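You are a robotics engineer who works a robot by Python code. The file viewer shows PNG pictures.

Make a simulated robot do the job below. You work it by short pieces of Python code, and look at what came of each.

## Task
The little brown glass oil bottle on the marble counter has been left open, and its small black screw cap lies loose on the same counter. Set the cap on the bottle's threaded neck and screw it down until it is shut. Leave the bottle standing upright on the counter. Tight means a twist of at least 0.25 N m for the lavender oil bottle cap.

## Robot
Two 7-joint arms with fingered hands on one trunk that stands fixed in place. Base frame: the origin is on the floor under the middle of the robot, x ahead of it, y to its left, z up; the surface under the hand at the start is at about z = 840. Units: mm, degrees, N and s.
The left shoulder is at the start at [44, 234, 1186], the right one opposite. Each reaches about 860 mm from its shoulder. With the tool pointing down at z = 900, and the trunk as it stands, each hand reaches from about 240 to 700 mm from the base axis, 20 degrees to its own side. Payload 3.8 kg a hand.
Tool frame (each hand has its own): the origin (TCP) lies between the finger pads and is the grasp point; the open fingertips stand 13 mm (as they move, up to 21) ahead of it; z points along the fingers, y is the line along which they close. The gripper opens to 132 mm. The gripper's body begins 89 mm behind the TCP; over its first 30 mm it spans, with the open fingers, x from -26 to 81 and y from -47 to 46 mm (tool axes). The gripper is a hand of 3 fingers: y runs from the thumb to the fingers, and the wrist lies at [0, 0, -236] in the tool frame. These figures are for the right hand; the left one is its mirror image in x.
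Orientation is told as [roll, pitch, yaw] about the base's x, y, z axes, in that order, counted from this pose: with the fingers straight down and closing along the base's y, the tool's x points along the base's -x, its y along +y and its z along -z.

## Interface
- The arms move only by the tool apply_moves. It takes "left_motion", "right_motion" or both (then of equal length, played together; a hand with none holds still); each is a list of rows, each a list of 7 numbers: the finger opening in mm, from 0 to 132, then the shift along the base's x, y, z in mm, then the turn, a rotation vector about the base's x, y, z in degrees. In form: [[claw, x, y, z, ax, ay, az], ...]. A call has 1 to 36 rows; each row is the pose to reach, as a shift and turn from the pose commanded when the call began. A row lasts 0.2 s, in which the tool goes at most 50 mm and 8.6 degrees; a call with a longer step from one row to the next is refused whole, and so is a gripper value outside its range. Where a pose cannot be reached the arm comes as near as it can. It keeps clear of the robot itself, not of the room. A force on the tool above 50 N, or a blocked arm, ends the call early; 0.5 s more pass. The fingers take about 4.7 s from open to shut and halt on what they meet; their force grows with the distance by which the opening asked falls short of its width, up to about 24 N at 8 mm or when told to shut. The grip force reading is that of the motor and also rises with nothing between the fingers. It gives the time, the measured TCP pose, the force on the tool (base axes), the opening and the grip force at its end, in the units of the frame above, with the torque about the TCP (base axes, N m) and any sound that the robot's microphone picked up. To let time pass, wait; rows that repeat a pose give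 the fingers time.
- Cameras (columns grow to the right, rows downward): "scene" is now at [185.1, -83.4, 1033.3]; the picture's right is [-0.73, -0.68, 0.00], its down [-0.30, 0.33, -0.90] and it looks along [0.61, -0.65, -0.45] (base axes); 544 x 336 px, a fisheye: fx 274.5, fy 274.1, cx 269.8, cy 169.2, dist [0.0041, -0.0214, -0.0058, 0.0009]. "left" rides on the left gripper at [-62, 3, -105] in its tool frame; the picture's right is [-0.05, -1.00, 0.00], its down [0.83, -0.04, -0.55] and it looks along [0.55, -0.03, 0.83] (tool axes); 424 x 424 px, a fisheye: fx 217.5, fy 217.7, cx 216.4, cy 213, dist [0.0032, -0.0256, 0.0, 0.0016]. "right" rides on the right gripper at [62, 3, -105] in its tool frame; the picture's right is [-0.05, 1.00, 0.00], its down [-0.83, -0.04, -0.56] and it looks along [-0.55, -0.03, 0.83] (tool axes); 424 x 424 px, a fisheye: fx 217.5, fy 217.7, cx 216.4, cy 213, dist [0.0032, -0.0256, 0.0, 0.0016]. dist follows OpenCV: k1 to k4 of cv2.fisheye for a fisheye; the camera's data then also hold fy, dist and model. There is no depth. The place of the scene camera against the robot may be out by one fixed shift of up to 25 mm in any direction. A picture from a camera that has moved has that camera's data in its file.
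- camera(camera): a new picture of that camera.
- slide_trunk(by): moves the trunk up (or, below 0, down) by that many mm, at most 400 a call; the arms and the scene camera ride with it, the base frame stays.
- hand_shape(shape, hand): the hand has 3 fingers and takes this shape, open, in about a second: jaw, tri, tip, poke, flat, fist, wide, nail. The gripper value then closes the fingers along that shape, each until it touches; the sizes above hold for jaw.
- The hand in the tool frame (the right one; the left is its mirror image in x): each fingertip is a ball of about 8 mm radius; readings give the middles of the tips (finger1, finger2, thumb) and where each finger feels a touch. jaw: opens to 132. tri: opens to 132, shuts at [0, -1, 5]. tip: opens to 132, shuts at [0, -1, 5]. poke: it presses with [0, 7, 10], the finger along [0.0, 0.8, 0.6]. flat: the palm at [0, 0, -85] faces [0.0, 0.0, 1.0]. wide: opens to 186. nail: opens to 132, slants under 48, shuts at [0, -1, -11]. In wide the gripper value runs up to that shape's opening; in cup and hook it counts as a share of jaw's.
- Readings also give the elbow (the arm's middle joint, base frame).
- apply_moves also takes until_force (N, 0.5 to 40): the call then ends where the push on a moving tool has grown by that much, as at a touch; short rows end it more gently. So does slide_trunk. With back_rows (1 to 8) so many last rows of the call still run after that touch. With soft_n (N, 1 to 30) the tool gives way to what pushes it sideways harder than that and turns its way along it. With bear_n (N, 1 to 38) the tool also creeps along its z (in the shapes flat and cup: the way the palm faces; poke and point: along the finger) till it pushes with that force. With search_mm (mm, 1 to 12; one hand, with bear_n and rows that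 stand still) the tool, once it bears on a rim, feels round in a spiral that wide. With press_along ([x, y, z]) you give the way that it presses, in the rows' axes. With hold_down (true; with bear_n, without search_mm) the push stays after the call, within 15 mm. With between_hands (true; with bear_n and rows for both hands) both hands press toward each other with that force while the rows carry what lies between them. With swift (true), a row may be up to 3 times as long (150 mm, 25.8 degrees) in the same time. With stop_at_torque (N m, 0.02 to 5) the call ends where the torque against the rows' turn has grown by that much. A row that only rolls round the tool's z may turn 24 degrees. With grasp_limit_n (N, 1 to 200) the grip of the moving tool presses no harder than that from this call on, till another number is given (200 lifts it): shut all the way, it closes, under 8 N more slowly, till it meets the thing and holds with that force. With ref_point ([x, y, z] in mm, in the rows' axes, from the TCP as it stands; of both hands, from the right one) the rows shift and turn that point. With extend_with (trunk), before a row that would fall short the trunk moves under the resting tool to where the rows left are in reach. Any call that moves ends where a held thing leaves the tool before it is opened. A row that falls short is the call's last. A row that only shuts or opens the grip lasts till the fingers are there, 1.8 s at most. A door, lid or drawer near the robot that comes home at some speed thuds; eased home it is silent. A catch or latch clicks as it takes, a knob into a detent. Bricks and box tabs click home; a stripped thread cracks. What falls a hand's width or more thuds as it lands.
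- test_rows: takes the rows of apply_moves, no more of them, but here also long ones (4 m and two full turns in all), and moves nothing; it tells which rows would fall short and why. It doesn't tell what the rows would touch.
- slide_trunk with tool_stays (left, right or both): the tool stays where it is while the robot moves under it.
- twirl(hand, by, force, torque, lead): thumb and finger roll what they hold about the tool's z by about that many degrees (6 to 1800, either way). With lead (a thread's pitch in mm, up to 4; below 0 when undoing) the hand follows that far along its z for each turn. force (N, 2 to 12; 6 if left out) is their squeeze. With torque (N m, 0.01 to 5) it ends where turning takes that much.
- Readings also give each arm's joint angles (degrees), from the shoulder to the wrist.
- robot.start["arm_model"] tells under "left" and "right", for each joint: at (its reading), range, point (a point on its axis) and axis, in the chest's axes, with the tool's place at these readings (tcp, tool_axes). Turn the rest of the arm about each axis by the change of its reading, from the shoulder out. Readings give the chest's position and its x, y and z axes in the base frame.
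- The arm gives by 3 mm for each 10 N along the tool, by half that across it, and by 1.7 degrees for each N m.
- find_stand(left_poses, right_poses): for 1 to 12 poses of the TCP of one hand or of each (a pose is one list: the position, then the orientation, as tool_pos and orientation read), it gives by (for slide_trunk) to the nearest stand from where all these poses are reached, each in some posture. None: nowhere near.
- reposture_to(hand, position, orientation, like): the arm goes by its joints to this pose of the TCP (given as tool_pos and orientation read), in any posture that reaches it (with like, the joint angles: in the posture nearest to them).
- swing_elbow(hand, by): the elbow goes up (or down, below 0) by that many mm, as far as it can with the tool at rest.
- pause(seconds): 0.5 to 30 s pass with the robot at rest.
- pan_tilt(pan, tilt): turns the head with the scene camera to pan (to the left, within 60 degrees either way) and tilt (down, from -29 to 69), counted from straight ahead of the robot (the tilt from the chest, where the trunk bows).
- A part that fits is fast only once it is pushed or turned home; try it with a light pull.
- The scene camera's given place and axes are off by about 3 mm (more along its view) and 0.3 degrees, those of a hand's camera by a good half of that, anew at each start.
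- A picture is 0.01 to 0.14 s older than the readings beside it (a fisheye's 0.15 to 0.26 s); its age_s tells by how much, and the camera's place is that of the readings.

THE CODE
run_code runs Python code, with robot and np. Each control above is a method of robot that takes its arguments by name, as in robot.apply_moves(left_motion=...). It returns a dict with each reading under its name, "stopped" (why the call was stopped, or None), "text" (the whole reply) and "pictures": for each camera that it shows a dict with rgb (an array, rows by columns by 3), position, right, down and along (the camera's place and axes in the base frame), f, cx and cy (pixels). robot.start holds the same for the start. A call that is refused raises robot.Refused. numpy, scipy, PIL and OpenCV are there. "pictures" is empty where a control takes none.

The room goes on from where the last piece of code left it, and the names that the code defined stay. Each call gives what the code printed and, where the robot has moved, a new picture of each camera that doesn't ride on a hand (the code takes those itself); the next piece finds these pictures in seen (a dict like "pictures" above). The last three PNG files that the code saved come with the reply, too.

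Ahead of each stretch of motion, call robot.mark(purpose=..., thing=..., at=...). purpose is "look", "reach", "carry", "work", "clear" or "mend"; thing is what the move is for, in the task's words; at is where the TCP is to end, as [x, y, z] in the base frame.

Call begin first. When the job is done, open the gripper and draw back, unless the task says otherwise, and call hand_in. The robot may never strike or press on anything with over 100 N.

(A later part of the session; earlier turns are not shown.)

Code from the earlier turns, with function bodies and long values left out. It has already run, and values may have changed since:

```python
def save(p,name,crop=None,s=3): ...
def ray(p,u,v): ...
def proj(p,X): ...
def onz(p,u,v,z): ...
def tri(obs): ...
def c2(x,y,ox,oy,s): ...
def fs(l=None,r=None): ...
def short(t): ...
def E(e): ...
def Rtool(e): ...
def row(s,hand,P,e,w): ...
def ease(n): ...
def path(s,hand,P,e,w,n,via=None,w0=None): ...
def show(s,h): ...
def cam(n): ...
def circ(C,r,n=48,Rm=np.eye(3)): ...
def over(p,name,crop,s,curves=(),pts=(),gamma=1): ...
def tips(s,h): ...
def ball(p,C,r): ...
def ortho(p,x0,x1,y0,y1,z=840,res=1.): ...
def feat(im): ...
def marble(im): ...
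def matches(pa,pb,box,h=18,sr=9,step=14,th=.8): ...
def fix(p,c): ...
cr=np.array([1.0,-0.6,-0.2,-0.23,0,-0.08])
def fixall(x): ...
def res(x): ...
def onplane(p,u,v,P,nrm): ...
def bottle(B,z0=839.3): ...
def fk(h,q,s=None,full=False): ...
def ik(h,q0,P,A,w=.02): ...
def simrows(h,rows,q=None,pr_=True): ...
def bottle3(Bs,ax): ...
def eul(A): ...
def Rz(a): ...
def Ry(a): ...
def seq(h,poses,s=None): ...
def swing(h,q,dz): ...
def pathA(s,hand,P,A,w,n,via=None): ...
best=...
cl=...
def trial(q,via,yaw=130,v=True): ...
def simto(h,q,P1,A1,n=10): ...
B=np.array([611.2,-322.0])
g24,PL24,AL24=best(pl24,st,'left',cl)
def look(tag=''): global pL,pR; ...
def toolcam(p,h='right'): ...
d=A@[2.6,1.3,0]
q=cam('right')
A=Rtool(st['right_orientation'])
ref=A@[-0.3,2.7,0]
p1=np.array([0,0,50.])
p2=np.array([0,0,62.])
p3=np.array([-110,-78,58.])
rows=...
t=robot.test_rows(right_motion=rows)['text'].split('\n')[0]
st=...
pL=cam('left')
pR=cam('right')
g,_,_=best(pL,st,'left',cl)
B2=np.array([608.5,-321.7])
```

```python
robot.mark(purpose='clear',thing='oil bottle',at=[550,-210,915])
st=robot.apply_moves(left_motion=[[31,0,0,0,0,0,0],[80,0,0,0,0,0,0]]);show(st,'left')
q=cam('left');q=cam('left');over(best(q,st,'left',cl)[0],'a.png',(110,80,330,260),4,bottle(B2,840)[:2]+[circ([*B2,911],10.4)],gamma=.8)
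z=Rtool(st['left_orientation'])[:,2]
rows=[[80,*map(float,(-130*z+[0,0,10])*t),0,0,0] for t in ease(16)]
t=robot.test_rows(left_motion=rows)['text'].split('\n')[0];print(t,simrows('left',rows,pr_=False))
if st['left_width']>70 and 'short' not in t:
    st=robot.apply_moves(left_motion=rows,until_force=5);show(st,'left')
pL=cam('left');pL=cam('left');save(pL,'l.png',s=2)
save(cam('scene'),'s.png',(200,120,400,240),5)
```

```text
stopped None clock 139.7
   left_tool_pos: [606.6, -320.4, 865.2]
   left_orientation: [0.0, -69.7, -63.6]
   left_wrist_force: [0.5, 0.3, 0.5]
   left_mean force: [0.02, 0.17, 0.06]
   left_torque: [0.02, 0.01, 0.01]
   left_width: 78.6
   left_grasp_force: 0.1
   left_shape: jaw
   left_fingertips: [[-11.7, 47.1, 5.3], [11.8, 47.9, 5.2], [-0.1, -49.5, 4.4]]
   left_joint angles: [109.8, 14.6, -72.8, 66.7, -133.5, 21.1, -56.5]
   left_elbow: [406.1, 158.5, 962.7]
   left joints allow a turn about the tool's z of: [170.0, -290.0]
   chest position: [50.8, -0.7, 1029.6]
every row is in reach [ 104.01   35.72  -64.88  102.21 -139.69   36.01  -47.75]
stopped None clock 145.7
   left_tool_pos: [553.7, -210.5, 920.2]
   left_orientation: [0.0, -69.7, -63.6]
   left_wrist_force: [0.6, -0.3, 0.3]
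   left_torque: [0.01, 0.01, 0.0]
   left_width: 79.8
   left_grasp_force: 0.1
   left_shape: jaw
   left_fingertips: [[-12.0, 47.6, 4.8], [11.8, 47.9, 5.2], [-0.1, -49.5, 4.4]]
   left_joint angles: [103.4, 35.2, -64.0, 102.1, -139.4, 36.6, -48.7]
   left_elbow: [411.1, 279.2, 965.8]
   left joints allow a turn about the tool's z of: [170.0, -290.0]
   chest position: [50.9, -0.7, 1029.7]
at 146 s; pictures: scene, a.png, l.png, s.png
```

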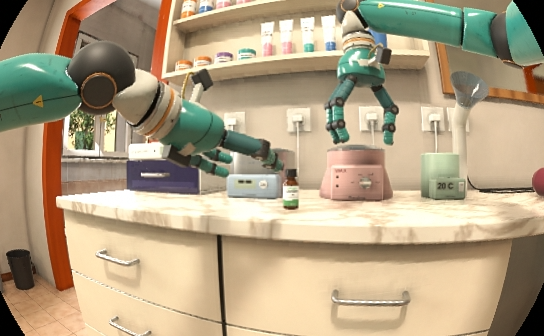

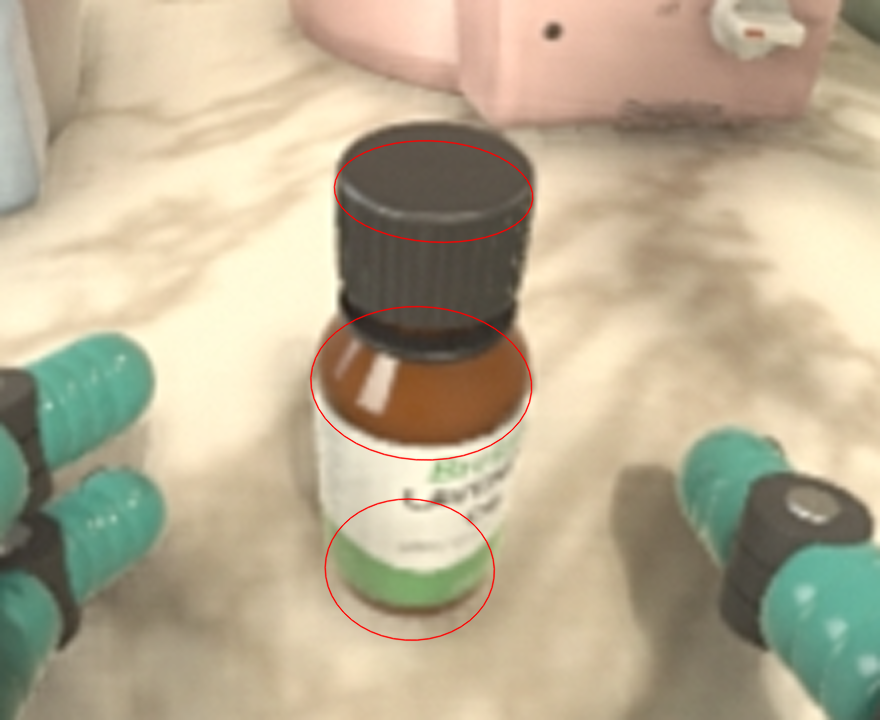

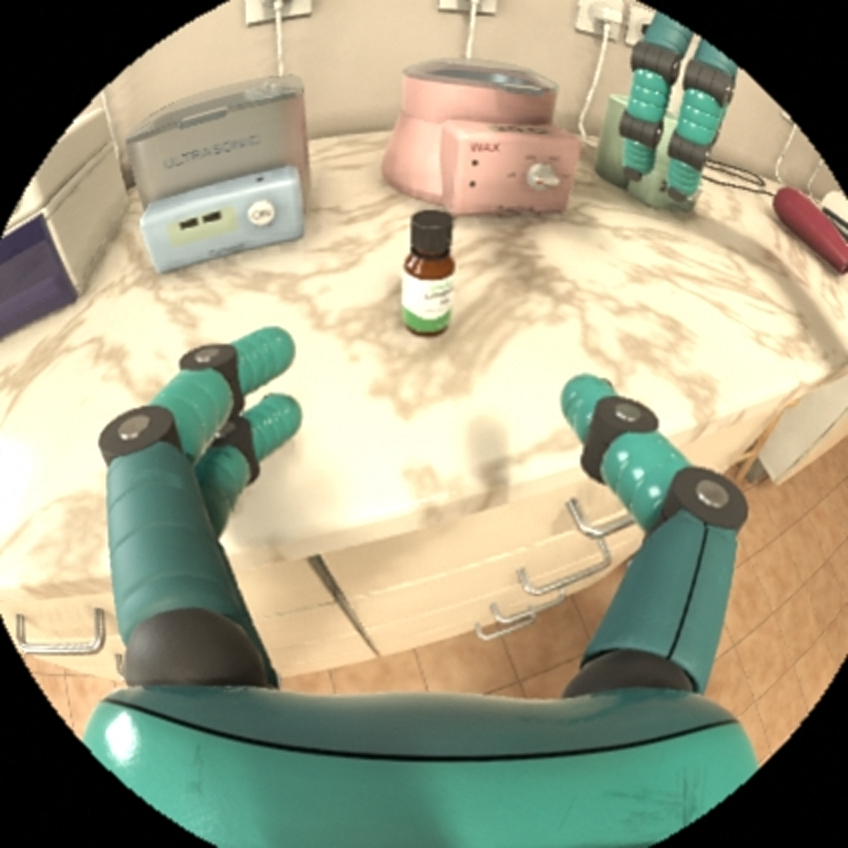

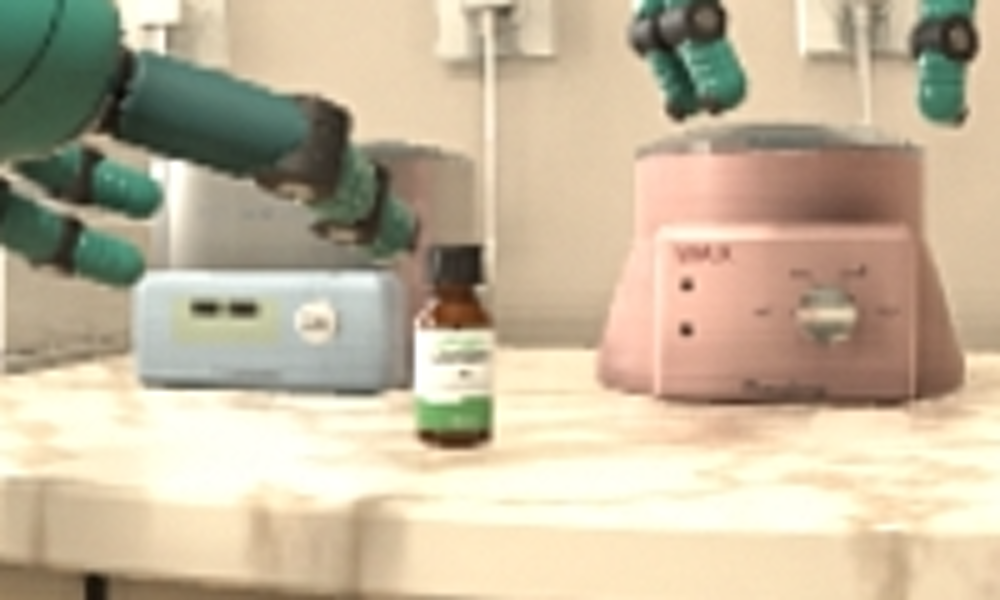

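Request:
hand_in()

```text
Handed in.
```

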